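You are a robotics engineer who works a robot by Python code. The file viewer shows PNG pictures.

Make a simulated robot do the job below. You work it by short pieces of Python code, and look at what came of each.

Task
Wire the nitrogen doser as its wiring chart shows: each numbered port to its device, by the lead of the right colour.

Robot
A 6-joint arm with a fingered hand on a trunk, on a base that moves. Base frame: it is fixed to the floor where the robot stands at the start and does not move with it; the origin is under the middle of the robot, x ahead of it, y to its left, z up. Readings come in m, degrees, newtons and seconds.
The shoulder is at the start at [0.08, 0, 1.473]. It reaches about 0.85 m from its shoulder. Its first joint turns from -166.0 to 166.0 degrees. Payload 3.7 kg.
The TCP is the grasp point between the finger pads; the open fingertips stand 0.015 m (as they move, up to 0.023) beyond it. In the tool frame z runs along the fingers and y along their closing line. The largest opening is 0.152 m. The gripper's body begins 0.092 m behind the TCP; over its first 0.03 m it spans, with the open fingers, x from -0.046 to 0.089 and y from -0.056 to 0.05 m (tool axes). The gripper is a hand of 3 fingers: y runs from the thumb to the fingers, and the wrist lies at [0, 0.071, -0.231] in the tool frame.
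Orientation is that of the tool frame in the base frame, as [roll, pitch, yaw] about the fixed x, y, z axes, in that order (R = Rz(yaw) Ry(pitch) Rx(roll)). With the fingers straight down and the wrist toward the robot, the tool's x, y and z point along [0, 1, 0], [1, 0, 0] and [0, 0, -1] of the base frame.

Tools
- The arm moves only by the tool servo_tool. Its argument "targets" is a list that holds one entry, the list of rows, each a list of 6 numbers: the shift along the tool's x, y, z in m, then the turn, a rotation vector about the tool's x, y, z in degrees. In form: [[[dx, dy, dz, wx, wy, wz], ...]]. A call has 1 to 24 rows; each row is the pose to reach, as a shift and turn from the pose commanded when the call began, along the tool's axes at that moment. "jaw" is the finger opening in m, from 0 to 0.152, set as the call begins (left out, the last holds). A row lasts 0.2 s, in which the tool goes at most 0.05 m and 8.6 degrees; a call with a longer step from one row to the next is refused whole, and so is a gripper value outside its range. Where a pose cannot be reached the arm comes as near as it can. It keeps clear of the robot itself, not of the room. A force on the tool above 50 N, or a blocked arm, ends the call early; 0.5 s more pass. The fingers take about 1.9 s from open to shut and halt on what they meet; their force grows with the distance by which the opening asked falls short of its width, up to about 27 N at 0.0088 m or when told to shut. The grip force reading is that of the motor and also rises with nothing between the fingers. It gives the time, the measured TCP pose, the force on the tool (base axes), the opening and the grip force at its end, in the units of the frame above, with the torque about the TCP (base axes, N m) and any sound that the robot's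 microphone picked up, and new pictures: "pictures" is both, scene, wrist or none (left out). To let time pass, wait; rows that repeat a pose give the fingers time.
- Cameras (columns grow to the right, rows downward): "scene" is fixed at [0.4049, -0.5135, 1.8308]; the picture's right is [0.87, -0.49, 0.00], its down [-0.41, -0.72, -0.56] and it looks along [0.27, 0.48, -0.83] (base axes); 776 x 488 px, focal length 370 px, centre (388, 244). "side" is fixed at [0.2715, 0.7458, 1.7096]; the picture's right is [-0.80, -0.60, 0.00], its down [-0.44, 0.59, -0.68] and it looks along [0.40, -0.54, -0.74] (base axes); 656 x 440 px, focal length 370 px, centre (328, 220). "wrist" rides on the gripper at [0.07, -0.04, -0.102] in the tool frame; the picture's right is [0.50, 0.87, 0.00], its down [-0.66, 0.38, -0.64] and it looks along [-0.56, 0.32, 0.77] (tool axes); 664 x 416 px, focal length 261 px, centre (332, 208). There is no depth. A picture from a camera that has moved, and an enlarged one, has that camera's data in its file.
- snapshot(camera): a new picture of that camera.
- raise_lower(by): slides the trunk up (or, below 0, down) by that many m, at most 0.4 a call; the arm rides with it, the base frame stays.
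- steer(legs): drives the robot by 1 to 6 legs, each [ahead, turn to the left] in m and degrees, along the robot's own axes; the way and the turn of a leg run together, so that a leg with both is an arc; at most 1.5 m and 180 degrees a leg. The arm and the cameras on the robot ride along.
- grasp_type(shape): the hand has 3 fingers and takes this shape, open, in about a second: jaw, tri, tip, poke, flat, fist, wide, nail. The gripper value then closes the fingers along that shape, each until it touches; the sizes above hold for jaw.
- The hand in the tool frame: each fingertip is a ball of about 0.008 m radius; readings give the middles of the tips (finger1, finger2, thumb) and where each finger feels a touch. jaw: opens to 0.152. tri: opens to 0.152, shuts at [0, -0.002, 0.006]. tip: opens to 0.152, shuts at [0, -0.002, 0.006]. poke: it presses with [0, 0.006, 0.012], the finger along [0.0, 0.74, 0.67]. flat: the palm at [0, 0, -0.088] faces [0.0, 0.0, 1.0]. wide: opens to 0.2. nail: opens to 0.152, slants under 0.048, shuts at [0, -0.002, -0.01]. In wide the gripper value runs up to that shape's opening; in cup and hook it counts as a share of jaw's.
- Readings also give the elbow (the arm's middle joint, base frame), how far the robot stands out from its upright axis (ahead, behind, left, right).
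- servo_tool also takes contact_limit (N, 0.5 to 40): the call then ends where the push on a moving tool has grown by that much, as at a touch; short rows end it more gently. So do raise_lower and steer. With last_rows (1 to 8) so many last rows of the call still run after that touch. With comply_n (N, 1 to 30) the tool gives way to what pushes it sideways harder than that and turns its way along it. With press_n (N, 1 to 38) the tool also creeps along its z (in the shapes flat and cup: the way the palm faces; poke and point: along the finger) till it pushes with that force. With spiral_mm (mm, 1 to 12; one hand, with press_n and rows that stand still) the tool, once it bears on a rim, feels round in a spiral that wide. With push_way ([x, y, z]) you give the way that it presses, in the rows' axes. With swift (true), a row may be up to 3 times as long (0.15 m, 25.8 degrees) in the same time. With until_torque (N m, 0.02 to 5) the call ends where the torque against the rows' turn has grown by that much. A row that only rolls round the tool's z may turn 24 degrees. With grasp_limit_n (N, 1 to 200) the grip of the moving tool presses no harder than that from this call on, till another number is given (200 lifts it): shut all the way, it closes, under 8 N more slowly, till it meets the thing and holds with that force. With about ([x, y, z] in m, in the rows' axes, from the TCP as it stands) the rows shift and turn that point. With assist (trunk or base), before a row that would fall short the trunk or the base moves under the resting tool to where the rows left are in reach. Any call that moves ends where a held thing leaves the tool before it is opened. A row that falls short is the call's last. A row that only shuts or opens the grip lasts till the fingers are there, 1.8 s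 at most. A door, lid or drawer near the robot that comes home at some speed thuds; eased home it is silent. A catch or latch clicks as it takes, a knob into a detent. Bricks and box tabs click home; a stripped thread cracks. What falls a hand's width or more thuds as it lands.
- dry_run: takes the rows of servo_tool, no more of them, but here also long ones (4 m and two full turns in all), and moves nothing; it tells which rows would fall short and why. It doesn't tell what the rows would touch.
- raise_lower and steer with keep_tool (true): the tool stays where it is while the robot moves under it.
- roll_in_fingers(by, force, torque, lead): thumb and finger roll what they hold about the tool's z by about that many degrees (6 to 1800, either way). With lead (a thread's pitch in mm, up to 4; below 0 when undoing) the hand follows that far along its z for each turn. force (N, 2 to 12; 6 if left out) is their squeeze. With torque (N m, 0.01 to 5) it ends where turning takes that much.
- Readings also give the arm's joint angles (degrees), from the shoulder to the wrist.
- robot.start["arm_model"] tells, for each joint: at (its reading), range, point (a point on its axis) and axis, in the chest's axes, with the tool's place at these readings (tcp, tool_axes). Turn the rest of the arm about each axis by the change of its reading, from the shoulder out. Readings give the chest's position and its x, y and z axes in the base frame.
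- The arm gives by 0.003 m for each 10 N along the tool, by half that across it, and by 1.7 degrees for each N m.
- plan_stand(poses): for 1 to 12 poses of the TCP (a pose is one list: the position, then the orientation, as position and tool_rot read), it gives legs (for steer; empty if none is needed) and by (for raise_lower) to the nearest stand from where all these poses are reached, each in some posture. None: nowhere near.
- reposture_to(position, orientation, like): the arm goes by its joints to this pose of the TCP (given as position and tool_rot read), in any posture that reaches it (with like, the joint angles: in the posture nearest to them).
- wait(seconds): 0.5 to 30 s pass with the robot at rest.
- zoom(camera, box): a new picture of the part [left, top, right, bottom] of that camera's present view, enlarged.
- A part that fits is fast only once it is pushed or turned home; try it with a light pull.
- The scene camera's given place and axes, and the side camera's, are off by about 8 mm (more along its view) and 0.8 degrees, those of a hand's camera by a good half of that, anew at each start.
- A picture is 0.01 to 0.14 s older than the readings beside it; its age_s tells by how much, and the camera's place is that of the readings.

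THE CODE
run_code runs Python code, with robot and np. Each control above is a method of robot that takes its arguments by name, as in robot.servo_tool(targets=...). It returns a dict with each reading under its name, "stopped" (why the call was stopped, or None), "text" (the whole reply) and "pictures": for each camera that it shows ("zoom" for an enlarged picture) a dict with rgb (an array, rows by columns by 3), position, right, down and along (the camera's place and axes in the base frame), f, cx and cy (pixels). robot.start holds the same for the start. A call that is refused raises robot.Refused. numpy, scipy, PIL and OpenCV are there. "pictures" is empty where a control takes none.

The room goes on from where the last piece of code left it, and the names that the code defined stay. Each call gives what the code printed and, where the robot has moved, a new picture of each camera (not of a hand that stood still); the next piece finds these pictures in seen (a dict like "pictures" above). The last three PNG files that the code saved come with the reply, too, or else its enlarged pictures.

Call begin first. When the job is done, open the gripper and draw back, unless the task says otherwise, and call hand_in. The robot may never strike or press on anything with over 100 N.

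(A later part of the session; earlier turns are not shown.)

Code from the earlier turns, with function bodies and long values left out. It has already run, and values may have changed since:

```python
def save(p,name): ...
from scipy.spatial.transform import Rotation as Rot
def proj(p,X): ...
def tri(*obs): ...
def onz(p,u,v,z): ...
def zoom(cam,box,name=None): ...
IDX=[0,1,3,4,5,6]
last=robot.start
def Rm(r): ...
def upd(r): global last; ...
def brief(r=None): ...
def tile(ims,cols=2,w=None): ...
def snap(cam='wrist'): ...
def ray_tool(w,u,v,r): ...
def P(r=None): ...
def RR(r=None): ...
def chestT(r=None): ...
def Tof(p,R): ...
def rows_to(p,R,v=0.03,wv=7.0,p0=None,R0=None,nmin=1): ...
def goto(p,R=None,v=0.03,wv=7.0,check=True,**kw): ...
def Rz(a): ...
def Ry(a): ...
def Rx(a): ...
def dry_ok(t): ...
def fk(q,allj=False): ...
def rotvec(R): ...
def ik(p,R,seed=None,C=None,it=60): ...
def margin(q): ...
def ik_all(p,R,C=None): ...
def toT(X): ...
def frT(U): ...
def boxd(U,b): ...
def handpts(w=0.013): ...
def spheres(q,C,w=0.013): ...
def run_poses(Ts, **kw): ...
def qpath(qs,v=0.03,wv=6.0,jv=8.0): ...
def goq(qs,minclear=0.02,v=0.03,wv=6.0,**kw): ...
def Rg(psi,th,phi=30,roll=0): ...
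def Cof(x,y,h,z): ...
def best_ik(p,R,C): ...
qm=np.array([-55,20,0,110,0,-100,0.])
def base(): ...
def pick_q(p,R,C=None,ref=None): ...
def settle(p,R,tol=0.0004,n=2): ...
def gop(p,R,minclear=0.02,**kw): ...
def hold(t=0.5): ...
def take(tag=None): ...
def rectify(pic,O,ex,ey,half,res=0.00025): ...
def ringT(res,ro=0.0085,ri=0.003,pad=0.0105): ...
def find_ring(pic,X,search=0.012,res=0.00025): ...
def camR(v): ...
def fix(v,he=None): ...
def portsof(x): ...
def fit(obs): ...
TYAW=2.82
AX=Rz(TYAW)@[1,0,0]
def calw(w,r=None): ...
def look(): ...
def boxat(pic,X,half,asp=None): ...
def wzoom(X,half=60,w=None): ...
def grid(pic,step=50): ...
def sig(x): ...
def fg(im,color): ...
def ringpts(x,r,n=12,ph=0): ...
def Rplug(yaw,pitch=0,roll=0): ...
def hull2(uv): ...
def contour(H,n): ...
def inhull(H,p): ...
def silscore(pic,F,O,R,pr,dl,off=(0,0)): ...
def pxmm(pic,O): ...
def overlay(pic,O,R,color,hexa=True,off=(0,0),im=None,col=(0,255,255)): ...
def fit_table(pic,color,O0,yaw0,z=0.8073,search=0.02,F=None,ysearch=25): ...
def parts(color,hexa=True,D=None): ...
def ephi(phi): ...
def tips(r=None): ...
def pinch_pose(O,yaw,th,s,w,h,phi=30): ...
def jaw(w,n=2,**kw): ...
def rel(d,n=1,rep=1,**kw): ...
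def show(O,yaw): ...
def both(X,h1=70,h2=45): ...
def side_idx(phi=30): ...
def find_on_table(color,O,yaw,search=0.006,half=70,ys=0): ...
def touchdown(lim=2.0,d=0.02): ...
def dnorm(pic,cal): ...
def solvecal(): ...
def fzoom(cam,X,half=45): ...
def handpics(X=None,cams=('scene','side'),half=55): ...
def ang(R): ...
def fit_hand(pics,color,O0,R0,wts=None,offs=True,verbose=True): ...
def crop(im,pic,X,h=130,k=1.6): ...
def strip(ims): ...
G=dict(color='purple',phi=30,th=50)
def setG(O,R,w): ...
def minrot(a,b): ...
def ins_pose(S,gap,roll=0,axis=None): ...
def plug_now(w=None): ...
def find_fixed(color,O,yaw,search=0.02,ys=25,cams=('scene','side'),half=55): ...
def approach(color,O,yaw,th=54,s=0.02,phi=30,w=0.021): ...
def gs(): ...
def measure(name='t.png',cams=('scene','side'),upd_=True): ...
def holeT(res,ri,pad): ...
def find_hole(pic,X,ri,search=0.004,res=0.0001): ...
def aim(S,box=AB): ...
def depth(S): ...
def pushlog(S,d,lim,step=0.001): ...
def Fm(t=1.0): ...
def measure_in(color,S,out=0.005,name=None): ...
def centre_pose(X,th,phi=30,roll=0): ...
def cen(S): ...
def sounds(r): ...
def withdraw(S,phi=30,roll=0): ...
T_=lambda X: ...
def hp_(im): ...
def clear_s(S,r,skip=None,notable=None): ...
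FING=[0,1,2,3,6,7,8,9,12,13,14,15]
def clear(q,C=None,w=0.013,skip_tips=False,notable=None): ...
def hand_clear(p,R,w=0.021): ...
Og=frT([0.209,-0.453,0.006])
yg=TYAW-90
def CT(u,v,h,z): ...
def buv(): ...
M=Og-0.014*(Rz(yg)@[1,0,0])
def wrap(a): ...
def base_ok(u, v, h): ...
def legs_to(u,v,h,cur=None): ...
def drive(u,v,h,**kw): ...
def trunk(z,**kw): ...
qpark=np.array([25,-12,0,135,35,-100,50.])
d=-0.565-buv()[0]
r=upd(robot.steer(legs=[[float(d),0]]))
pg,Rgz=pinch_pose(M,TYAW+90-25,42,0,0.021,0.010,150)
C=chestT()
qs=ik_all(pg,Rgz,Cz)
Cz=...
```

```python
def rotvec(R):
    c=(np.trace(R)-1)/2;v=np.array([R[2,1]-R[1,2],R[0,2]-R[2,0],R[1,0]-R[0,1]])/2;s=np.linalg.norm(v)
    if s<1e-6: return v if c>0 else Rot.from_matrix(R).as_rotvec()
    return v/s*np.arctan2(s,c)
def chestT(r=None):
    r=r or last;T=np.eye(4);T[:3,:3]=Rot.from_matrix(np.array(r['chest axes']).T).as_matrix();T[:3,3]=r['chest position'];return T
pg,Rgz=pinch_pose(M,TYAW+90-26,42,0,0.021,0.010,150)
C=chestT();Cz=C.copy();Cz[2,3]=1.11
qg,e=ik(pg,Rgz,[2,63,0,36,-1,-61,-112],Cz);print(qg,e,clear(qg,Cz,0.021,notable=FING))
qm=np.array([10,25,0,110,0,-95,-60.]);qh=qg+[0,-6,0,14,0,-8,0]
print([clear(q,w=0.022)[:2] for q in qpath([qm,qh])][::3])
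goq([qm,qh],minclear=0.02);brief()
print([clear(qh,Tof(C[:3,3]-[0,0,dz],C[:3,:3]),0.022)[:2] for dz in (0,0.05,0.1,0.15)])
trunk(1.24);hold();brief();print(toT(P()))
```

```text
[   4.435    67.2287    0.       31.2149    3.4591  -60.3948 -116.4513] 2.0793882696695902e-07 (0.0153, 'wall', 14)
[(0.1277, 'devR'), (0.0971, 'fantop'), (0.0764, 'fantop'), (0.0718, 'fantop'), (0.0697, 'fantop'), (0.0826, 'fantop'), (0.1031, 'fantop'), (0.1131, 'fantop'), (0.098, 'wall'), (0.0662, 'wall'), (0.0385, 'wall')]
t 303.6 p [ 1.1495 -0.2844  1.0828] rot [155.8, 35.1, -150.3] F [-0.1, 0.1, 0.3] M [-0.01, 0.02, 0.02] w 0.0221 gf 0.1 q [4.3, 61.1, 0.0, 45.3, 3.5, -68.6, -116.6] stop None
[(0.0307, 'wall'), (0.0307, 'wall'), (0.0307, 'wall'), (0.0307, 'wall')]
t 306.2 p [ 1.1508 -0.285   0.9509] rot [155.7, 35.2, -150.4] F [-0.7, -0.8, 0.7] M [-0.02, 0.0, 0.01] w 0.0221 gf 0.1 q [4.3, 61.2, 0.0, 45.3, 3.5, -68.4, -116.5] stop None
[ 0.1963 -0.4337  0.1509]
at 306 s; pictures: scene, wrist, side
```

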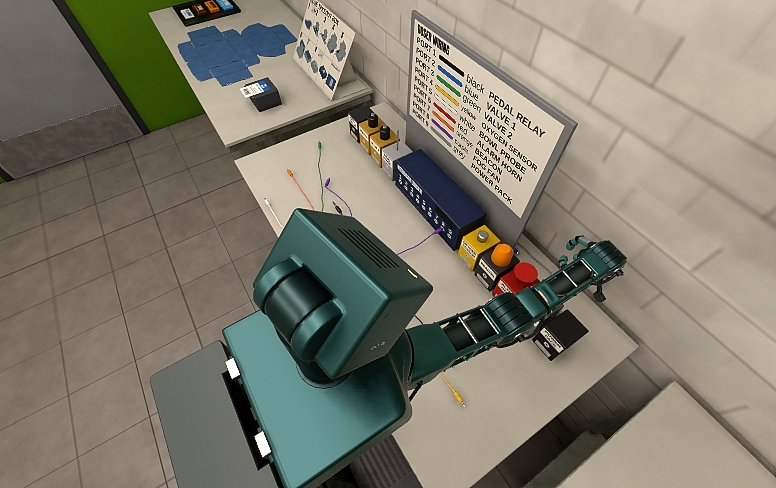

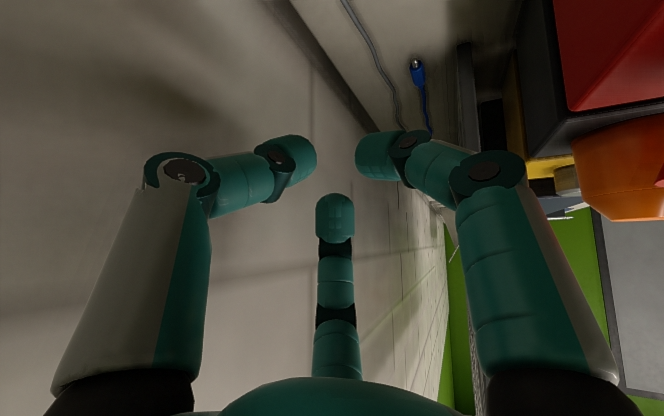

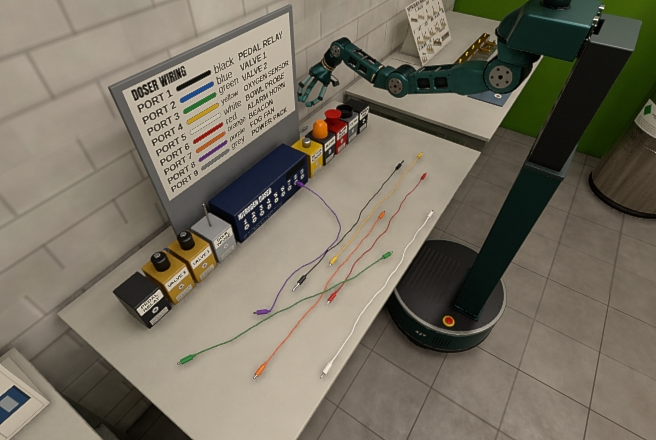

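```python
trunk(1.15,contact_limit=5);hold();brief();print(toT(P()),clear(np.array(last['joint angles']),w=0.022,notable=FING))
w=look();z=wzoom(M,110,w)
Og2,yg2,s=fit_table(z,'grey',Og,yg,z=0.806,search=0.004,ysearch=0);print(toT(Og2),yg2,s)
a=fzoom('scene',P(),60)
save(tile([overlay(z,Og,Rplug(yg),'grey'),a]),'t.png')
```

```text
t 312.7 p [ 1.1503 -0.2844  0.8612] rot [155.7, 35.2, -150.4] F [0.1, 0.6, -0.2] M [0.0, 0.01, 0.0] w 0.0221 gf 0.1 q [4.3, 61.2, 0.0, 45.2, 3.4, -68.5, -116.5] stop None
[ 0.1958 -0.4331  0.0612] (0.0239, 'devR', 4)
[ 0.2087 -0.444   0.006 ] -84.47969460686926 0.1073529936558745
at 313 s; pictures: scene, wrist, side, t.png
```

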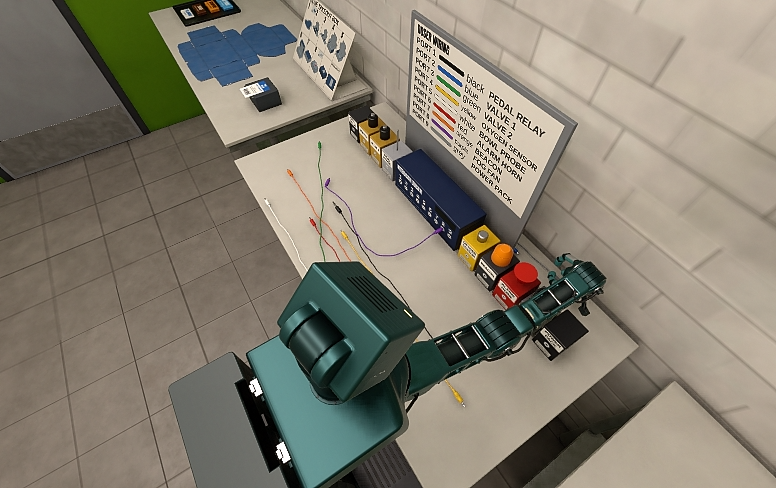

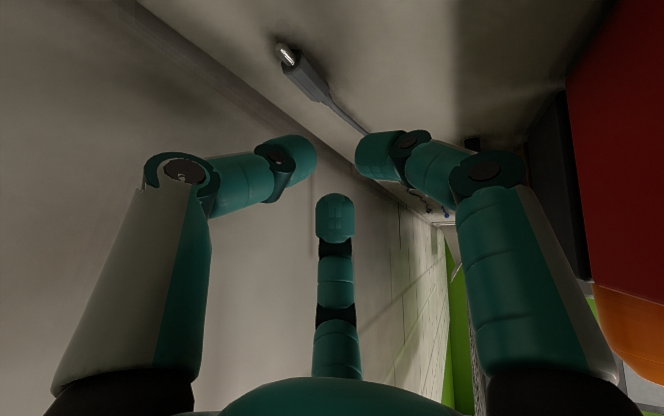

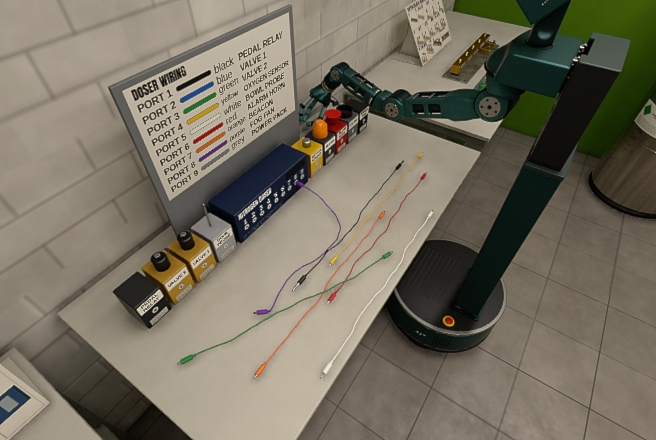

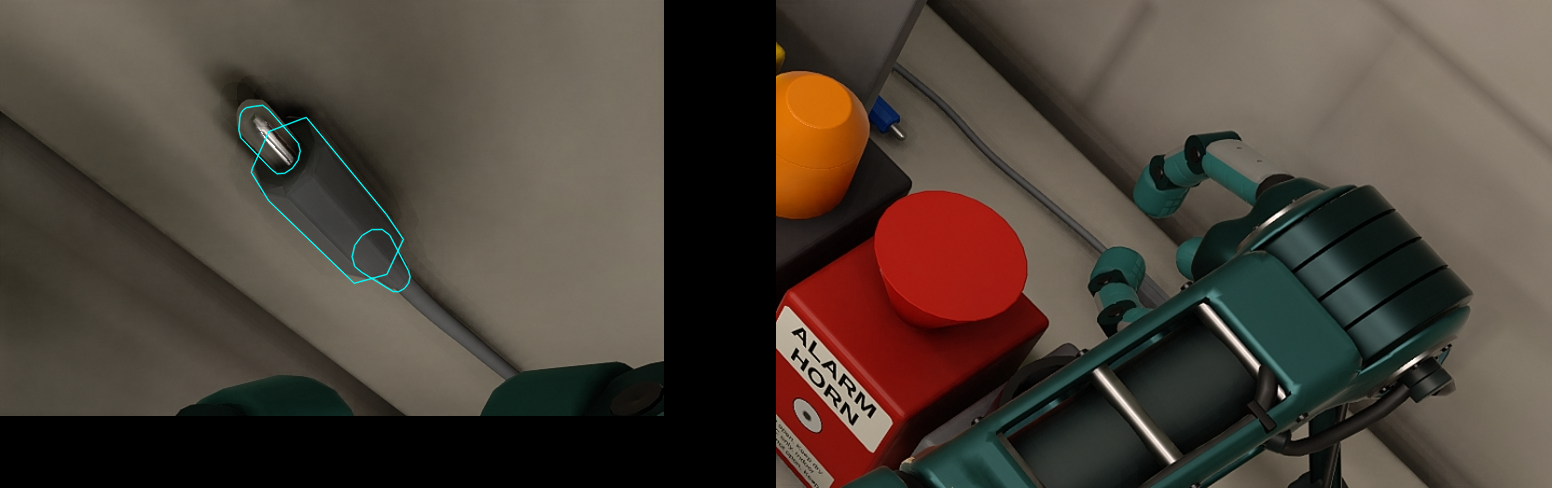

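```python
jaw(0.027,3)
psi_g=TYAW+90-26
p,R=pinch_pose(M,psi_g,42,0,0.027,0.030,150);print(hand_clear(p,R,0.027))
trunk(1.12,contact_limit=5)
goto(p,R,v=0.005,contact_limit=4);hold();brief();show(M,psi_g)
p,R=pinch_pose(M,psi_g,42,0,0.027,0.016,150);goto(p,R,v=0.005,contact_limit=4);hold();show(M,psi_g)
z=calw(zoom('wrist',[240,110,420,225]))
save(tile([overlay(z,Og,Rplug(yg),'grey'),fzoom('scene',P(),60)]),'t.png')
```

```text
(0.0141, 'wall', 14)
t 318.1 p [ 1.164  -0.2867  0.84  ] rot [155.8, 35.2, -150.9] F [-0.5, 0.1, -0.1] M [-0.02, 0.03, -0.01] w 0.0274 gf 0.1 q [4.3, 66.2, 0.0, 35.6, 3.3, -63.8, -116.3] stop None
w 0.0274 gf 0.1 F [-0.5, 0.1, -0.1] touch None
[[-1.4, 20.3, 22.2], [23.9, 1.3, 44.5], [-0.9, -18.2, 22.1]]
w 0.0274 gf 0.0 F [-0.4, 0.2, 0.2] touch None
[[-0.3, 18.8, 10.6], [24.8, -0.1, 33.1], [0.0, -19.7, 10.7]]
at 320 s; pictures: scene, wrist, side, t.png
```

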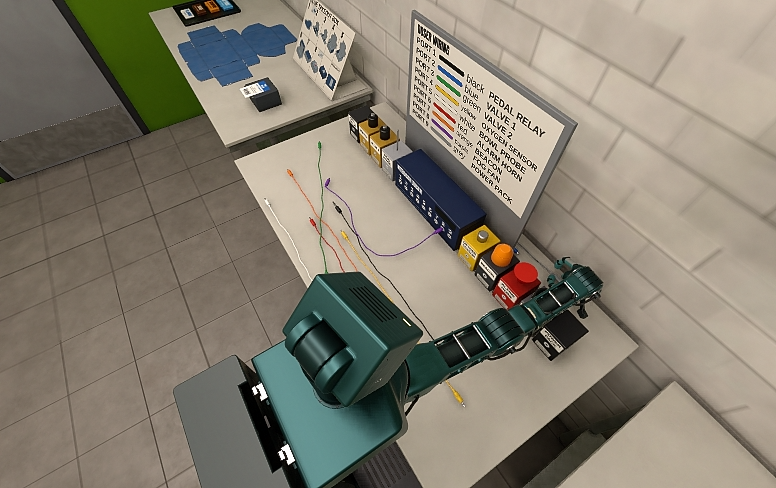

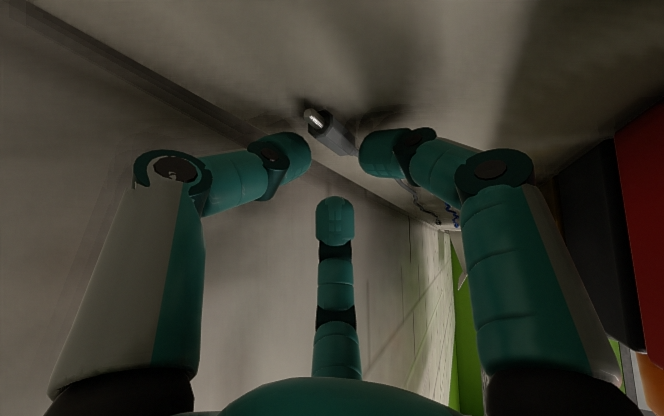

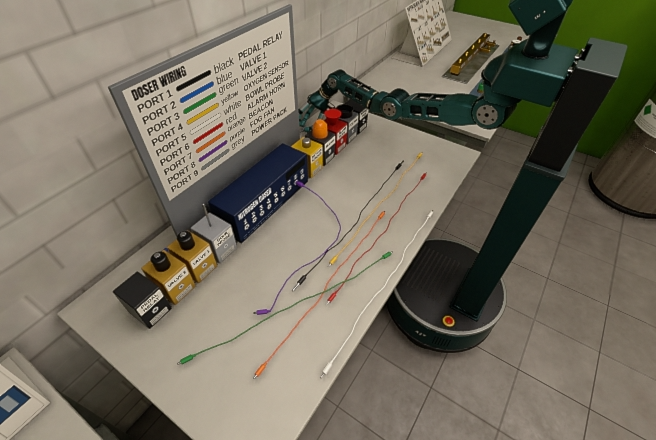

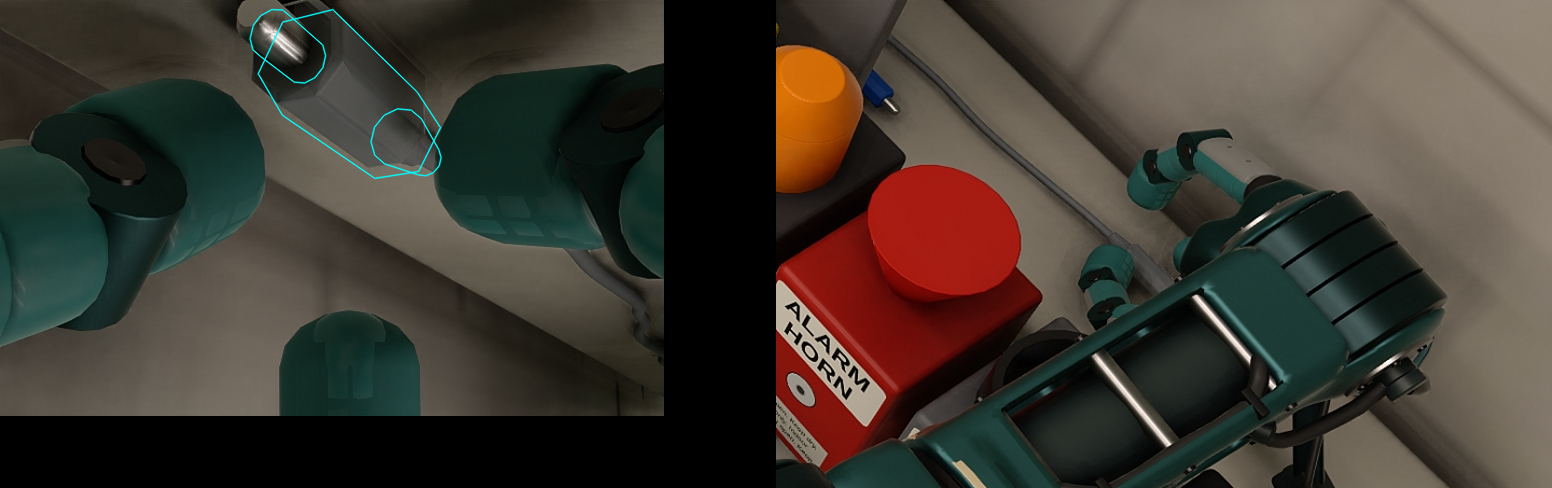

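```python
HB2=[240,110,420,225];ims=[]
touchdown(3,0.012);hold();show(M,psi_g)
rel([0,0,-0.002],n=2,rep=2,jaw=0.021);hold();show(M,psi_g);ims.append(zoom('wrist',HB2))
rel([0,0,-0.002],n=2,rep=2,jaw=0.016);hold();show(M,psi_g);ims.append(zoom('wrist',HB2))
rel([0,0,-0.001],n=2,rep=4,jaw=0.0,grasp_limit_n=10);hold();show(M,psi_g);ims.append(zoom('wrist',HB2))
save(tile(ims+[fzoom('scene',P(),60)]),'t.png')
```

```text
w 0.0264 gf 0.0 F [0.3, 0.0, 0.9] touch [None, None, [0.0047, -0.0238, 0.0165]]
[[-0.7, 18.0, 5.0], [24.3, -0.9, 27.7], [0.0, -20.0, 4.4]]
w 0.0176 gf 0.2 F [-0.6, -0.2, 1.4] touch [None, None, [0.0047, -0.0171, 0.0155]]
[[1.8, 13.9, 4.2], [18.1, 0.2, 21.0], [2.3, -14.2, 4.0]]
w 0.0168 gf 3.4 F [0.5, -0.5, 1.5] touch [[0.011, 0.0011, 0.0081], None, [0.005, -0.0119, 0.01]]
[[1.7, 12.8, 5.1], [15.9, 0.3, 18.6], [2.4, -12.7, 4.6]]
w 0.0136 gf 10.5 F [1.2, -1.0, 3.2] touch [[0.0096, 0.0018, 0.0067], [-0.002, 0.0027, 0.0113], [0.0039, -0.009, 0.0057]]
[[2.3, 12.0, 4.8], [10.4, 0.3, 15.6], [3.1, -9.1, 4.8]]
at 328 s; pictures: scene, wrist, side, t.png
```

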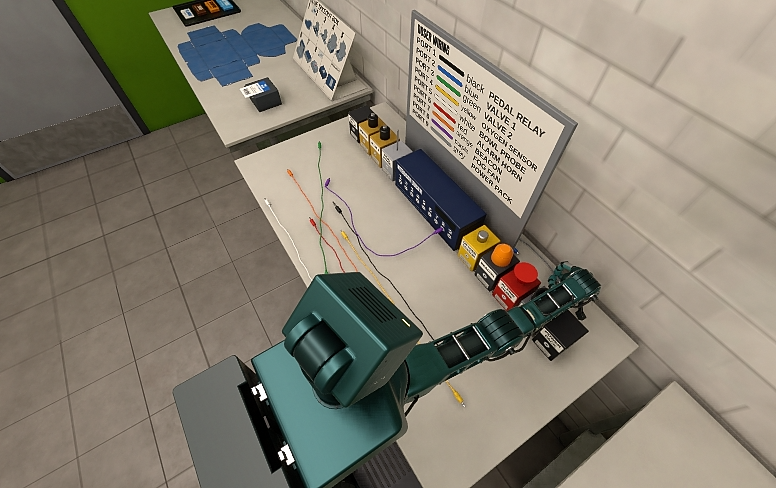

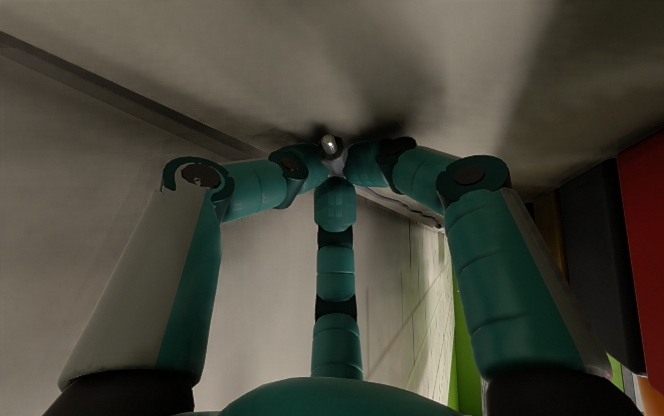

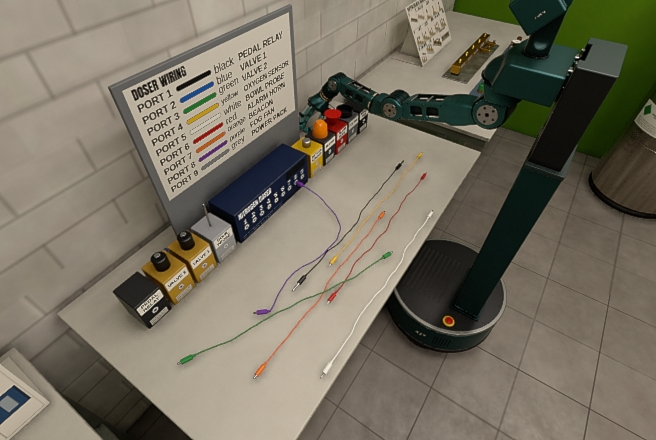

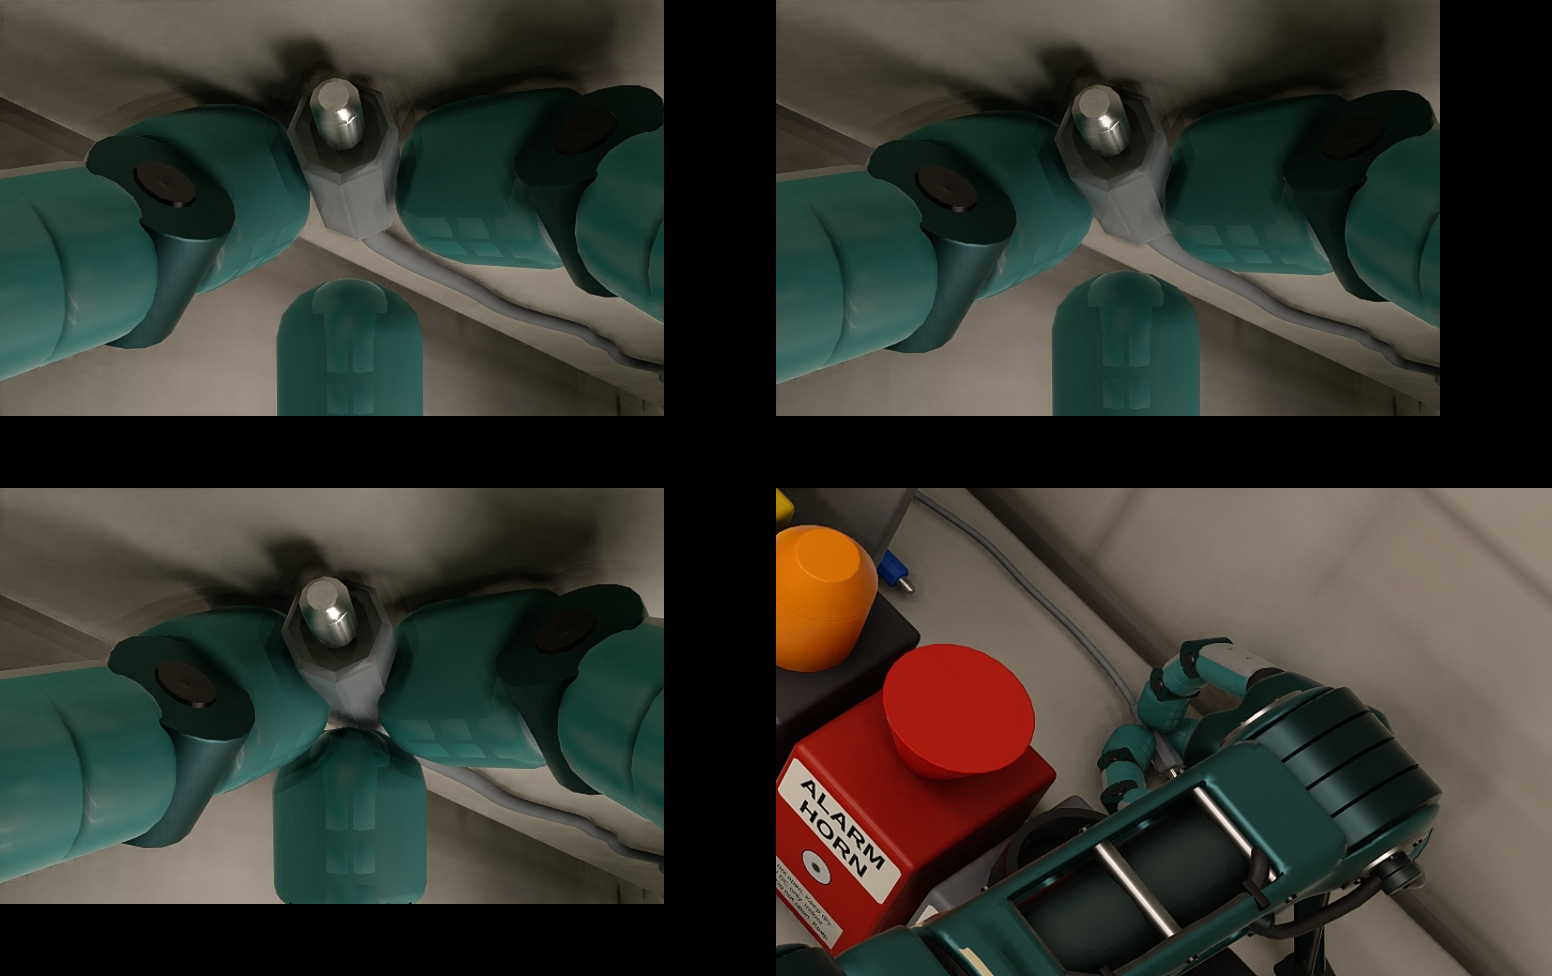

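```python
G['phi']=150;G['color']='grey'
rel([0,0,0.008],n=6);hold();gs();ims=[zoom('wrist',HB2)]
rel(np.array([0,0,0.02])-0.015*AX,n=8);hold(2);gs();ims.append(zoom('wrist',HB2))
save(tile(ims),'t.png')
```

```text
grip w 0.0114 gf 9.9 sep 19.7 touch [1, 1, 1] F [-1.4, 0.0, -1.0] 
grip w 0.011 gf 9.5 sep 19.7 touch [1, 0, 1] F [-0.1, 0.2, 0.3]
at 334 s; pictures: scene, wrist, side, t.png
```

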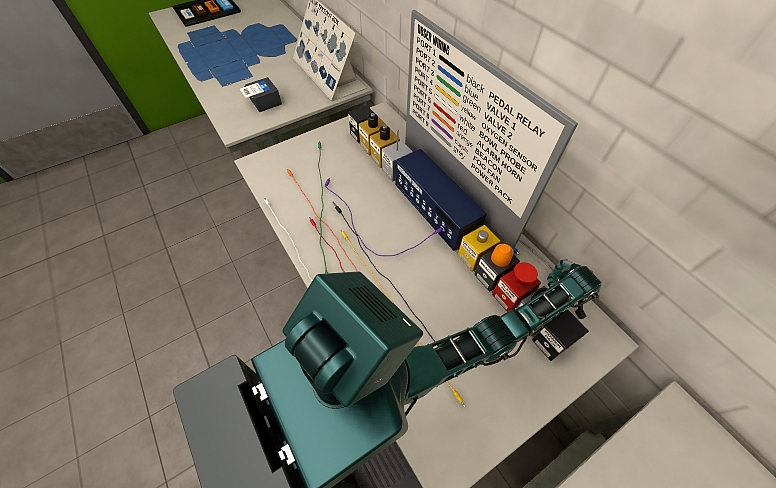

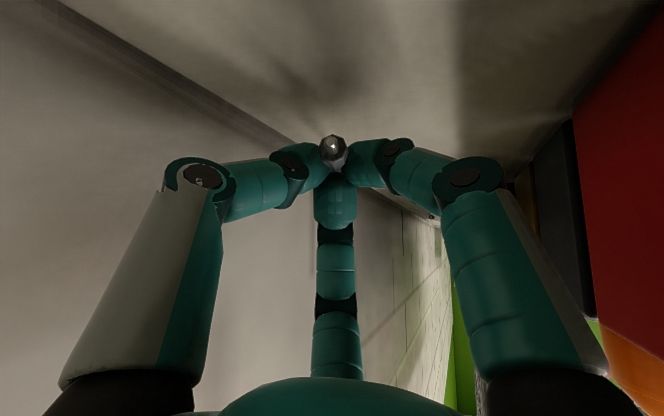

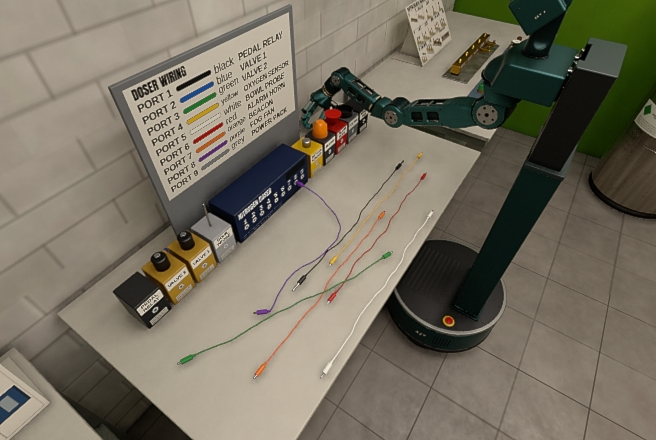

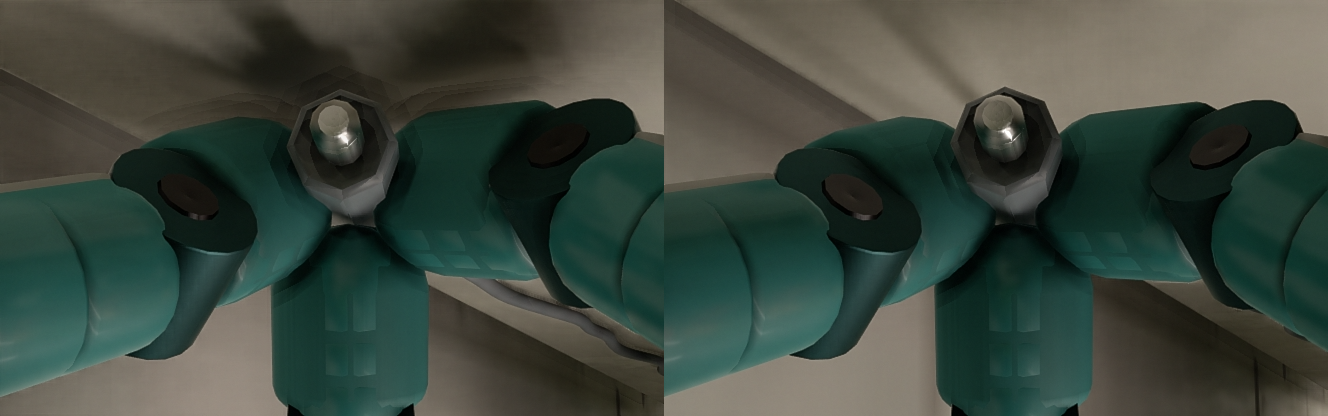

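```python
print(toT(P()),last['chest position'])
WP=[(0.185,-0.47,0.15,64),(0.17,-0.56,0.15,62),(0.16,-0.63,0.15,55),(0.14,-0.675,0.13,35),(0.09,-0.69,0.10,15),(0.0,-0.69,0.07,0),(-0.08,-0.685,0.06,-5)]
Cz=chestT();Cz[2,3]=1.21;ref=np.array(last['joint angles'])
for u,v,h,ps in WP:
    q,e=ik(frT([u,v,h]),Rg(TYAW+ps,42,150),ref,Cz);ref=q;print(np.round(q[IDX]),round(e,4),clear(q,Cz))
```

```text
[ 0.1949 -0.4347  0.0428] [0.3893, -0.3645, 1.1246]
[   8.   60.   53.    5.  -76. -119.] 0.0 (0.0347, 'fantop', 2)
[  17.   61.   52.   10.  -76. -125.] 0.0 (0.0364, 'devR', 2)
[  23.   61.   52.    9.  -76. -124.] 0.0 (0.0383, 'devR', 2)
[  24.   52.   67.   -3.  -81. -107.] 0.0 (0.0398, 'devR', 2)
[ 23.  40.  86. -16. -90. -90.] 0.0 (0.029, 'devR', 2)
[  23.   25.  108.  -24. -100.  -81.] 0.0 (0.0385, 'devR', 2)
[  25.   14.  124.  -26. -106.  -82.] 0.0 (0.0164, 'table', 26)
at 334 s; pictures: none, as the robot has not moved
```

```python
def sep():
    f=np.array(last['fingertips']);i,j=side_idx(G['phi']);return 1000*np.linalg.norm(f[i]-f[j])
def holding():
    t=last.get('touch');return bool(t) and all(t[i] is not None for i in side_idx(G['phi'])) and last['gripper_force']>3
r=upd(robot.raise_lower(by=0.11,contact_limit=6));hold();gs();ims=[zoom('wrist',HB2)]
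for u,v,h,ps in WP[:3]:
    if not holding(): break
    goto(frT([u,v,h]),Rg(TYAW+ps,42,150),v=0.008,wv=2);hold();gs();ims.append(zoom('wrist',HB2))
save(tile(ims),'t.png')
```

```text
grip w 0.0122 gf 10.0 sep 19.7 touch [1, 0, 1] F [-0.1, 0.6, -0.4] 
grip w 0.012 gf 10.7 sep 19.7 touch [1, 0, 1] F [0.1, -0.1, -0.2] 
grip w 0.0119 gf 10.1 sep 19.7 touch [1, 0, 1] F [0.3, 0.5, -0.8] 
grip w 0.0125 gf 9.9 sep 19.7 touch [1, 0, 1] F [-0.4, -0.2, -0.5]
at 351 s; pictures: scene, wrist, side, t.png
```

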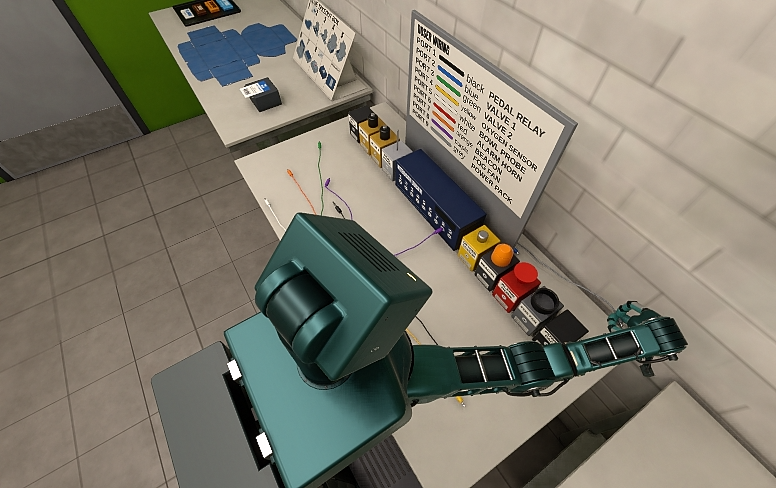

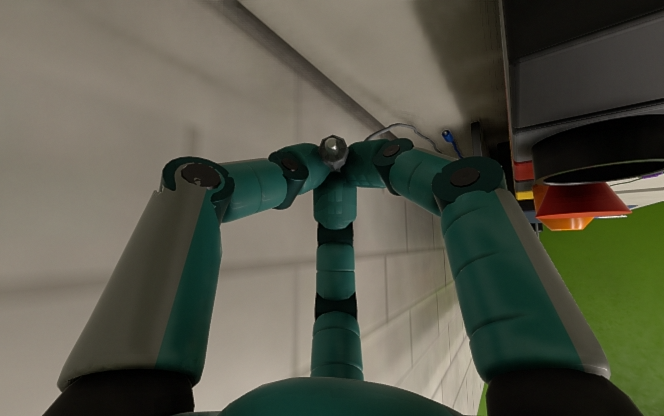

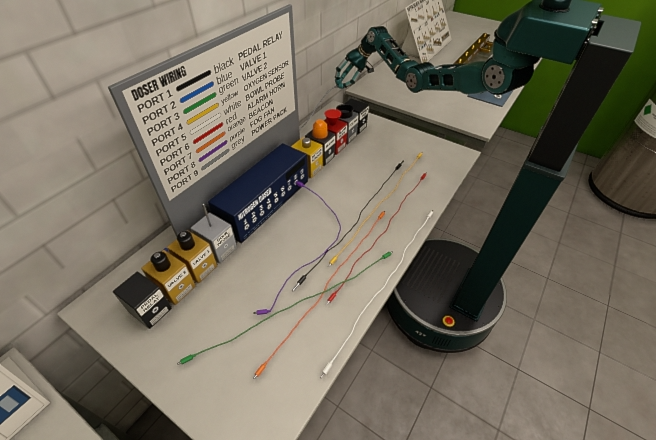

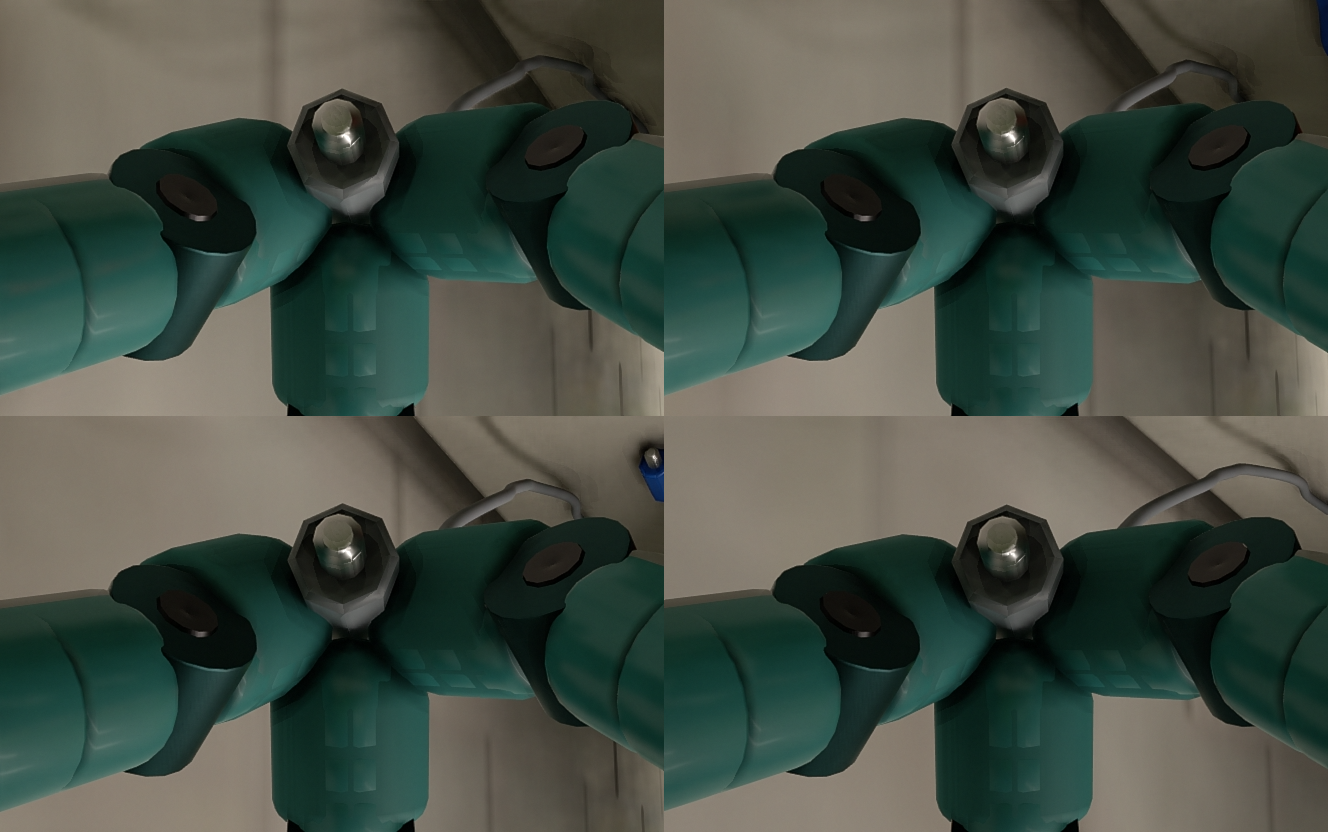

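```python
for u,v,h,ps in WP[3:]:
    if not holding(): break
    goto(frT([u,v,h]),Rg(TYAW+ps,42,150),v=0.008,wv=2);hold();gs()
save(fzoom('scene',frT([0.1,-0.55,0.02]),110),'t.png')
```

```text
grip w 0.0103 gf 9.7 sep 19.7 touch [1, 0, 1] F [-0.9, 0.0, -0.9] 
grip w 0.0109 gf 10.0 sep 19.7 touch [1, 0, 1] F [0.2, 0.2, -0.6] 
grip w 0.0108 gf 10.2 sep 19.7 touch [1, 0, 1] F [0.4, -0.4, -0.2] 
grip w 0.0108 gf 9.8 sep 19.7 touch [1, 0, 1] F [0.1, -0.1, -0.1]
at 364 s; pictures: scene, wrist, side, t.png
```

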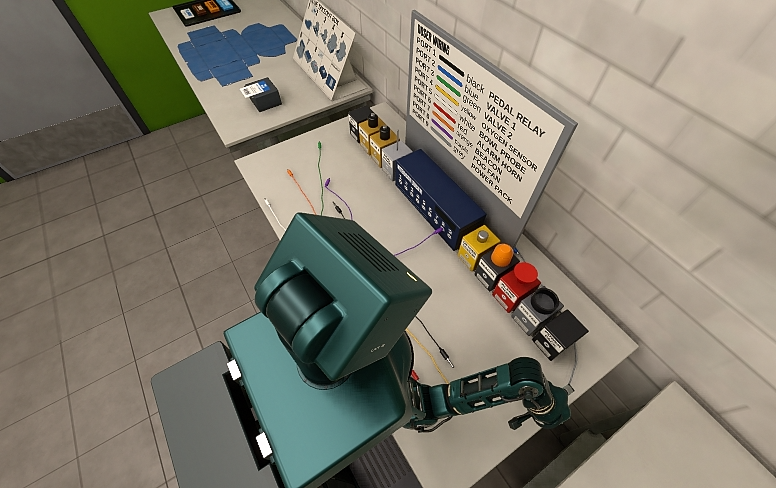

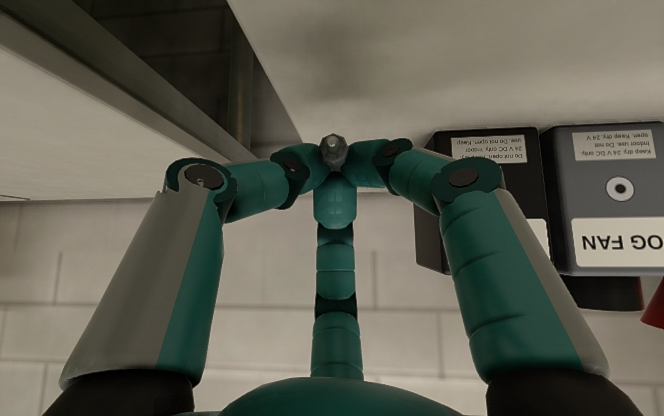

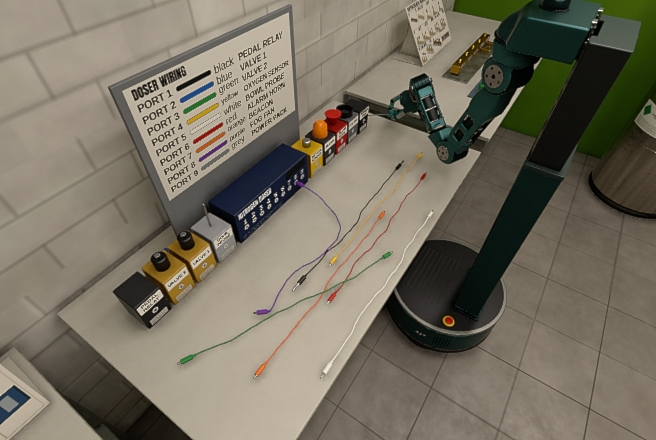

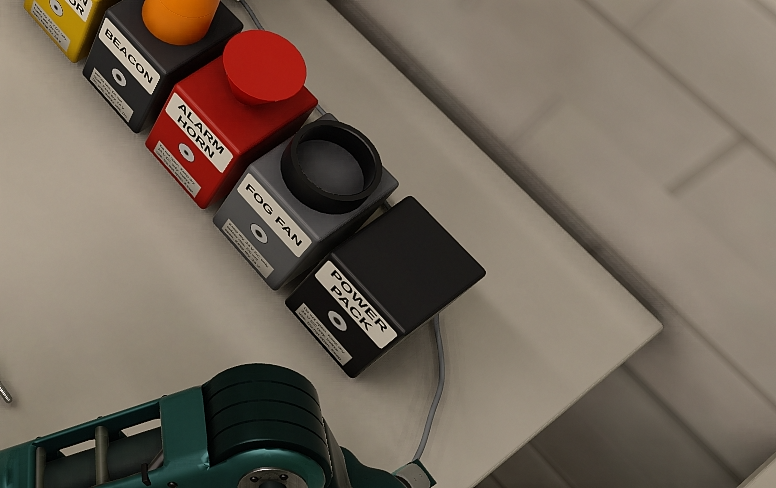

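```python
for k in range(2):
    r=upd(robot.steer(legs=[[-0.13,0]],contact_limit=4));hold();print(r['stopped'],buv(),toT(P()));gs()
    if r['stopped'] or not holding(): break
save(fzoom('scene',frT([0.05,-0.55,0.02]),130),'t.png')
```

```text
None [-0.7005 -0.473  -0.22  ] [-0.2099 -0.6845  0.059 ]
grip w 0.0108 gf 9.5 sep 19.7 touch [1, 0, 1] F [-0.2, -0.3, -0.5] 
None [-0.8283 -0.4701 -0.32  ] [-0.3394 -0.6835  0.0582]
grip w 0.0109 gf 9.5 sep 19.7 touch [1, 0, 1] F [0.4, 0.4, 0.7]
at 373 s; pictures: scene, wrist, side, t.png
```

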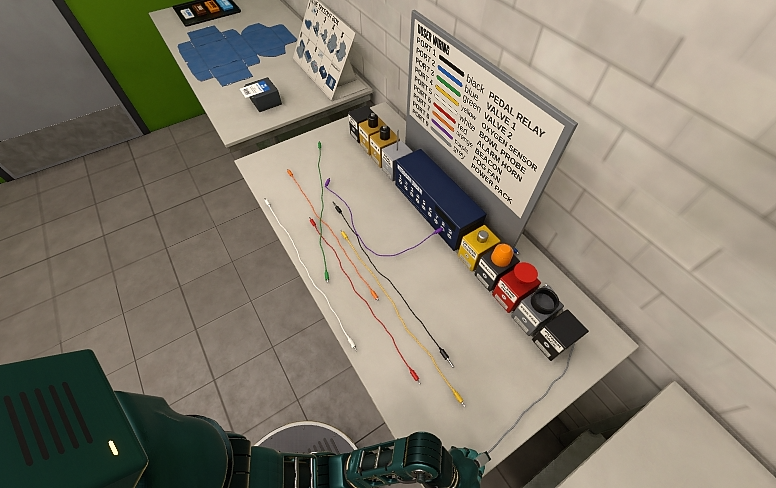

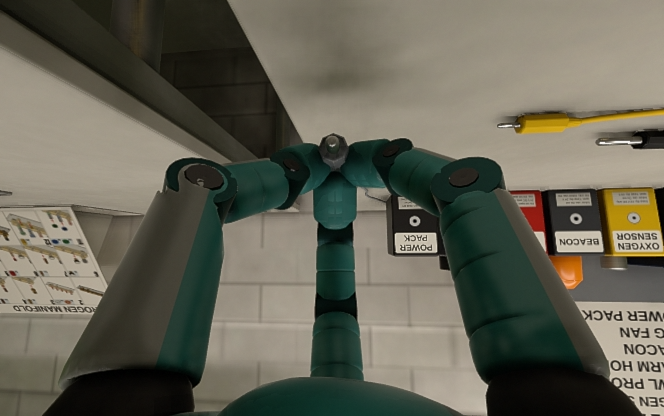

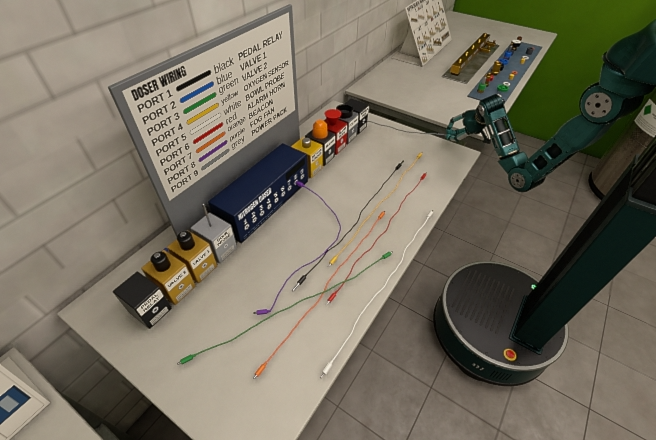

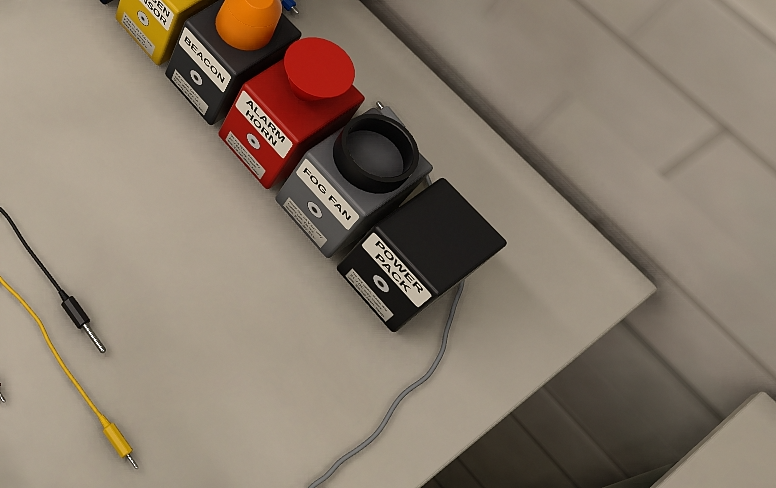

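```python
goto(frT([-0.345,-0.64,0.075]),Rg(TYAW-3,32,150),v=0.008,wv=2);hold();gs()
for k in range(2):
    r=upd(robot.raise_lower(by=0.10,contact_limit=4));hold();gs()
    if r['stopped'] or not holding(): break
brief()
save(fzoom('scene',frT([0.0,-0.55,0.02]),130),'t.png')
```

```text
grip w 0.0108 gf 10.3 sep 19.7 touch [1, 0, 1] F [0.1, -0.1, -0.4] 
grip w 0.0089 gf 10.0 sep 19.7 touch [1, 0, 1] F [-0.5, -0.8, -0.3] 
grip w 0.0066 gf 9.8 sep 19.7 touch [1, 0, 1] F [-0.5, 0.1, -0.2] 
t 390.4 p [ 0.6203 -0.5177  1.0727] rot [162.8, 27.6, 146.1] F [-0.5, 0.1, -0.2] M [0.01, 0.03, 0.01] w 0.0066 gf 9.8 q [17.1, 16.3, 0.0, 122.1, -34.2, -115.4, -86.3] stop None
at 390 s; pictures: scene, wrist, side, t.png
```

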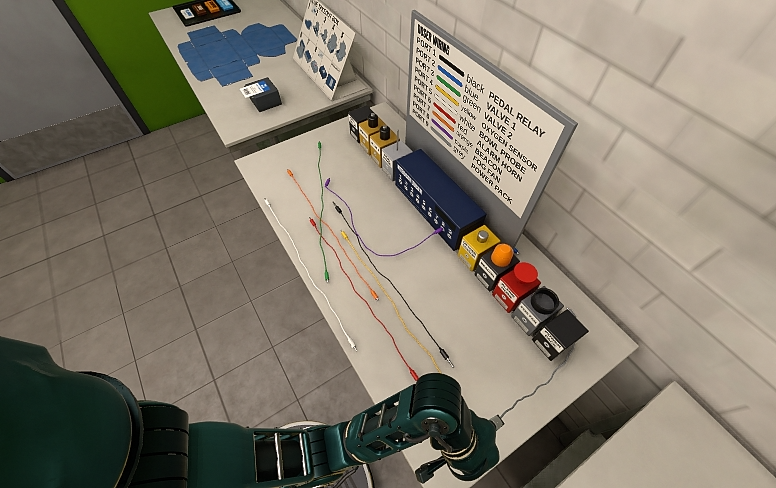

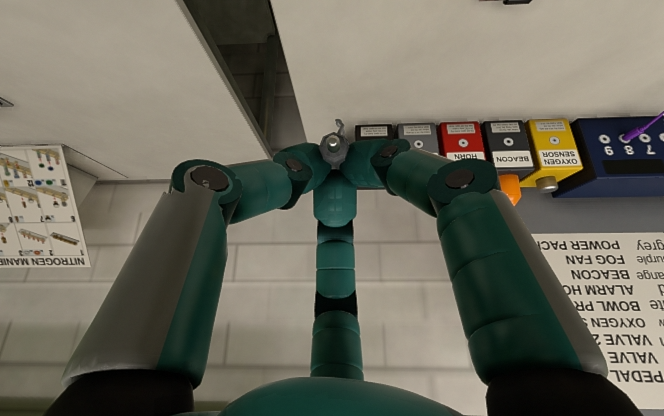

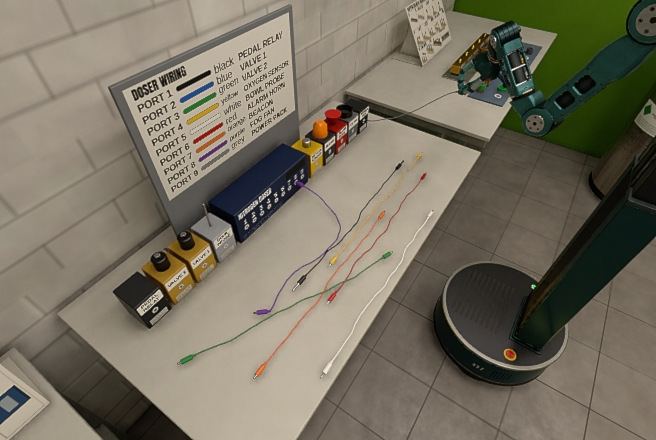

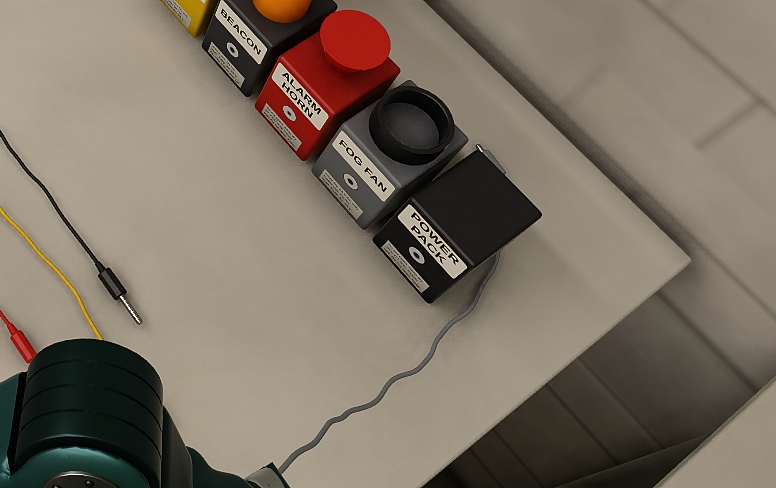

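```python
hold(1);print(last['text'][:420]);save(zoom('wrist',HB2),'t.png')
```

```text
t: 391.4
position: [0.6202, -0.5177, 1.0727]
tool_rot: [162.8, 27.6, 146.1]
contact_force: [0.9, 0.2, 0.4]
mean force: [0.51, 0.19, -0.22]
moment: [0.01, 0.03, 0.02]
gripper_width: 0.0066
gripper_force: 9.6
shape: tri
fingertips: [[0.0105, 0.0063, 0.0057], [-0.001, 0.0008, 0.0011], [0.0, -0.0104, 0.0061]]
touch: [[0.0079, 0.0008, 0.0072], -, [0.003, -0.0069, 0.007]]
joint angles: [17.1, 16.3, 0.0, 122.1, -34.2, -115.
at 391 s; pictures: scene, wrist, side, t.png
```

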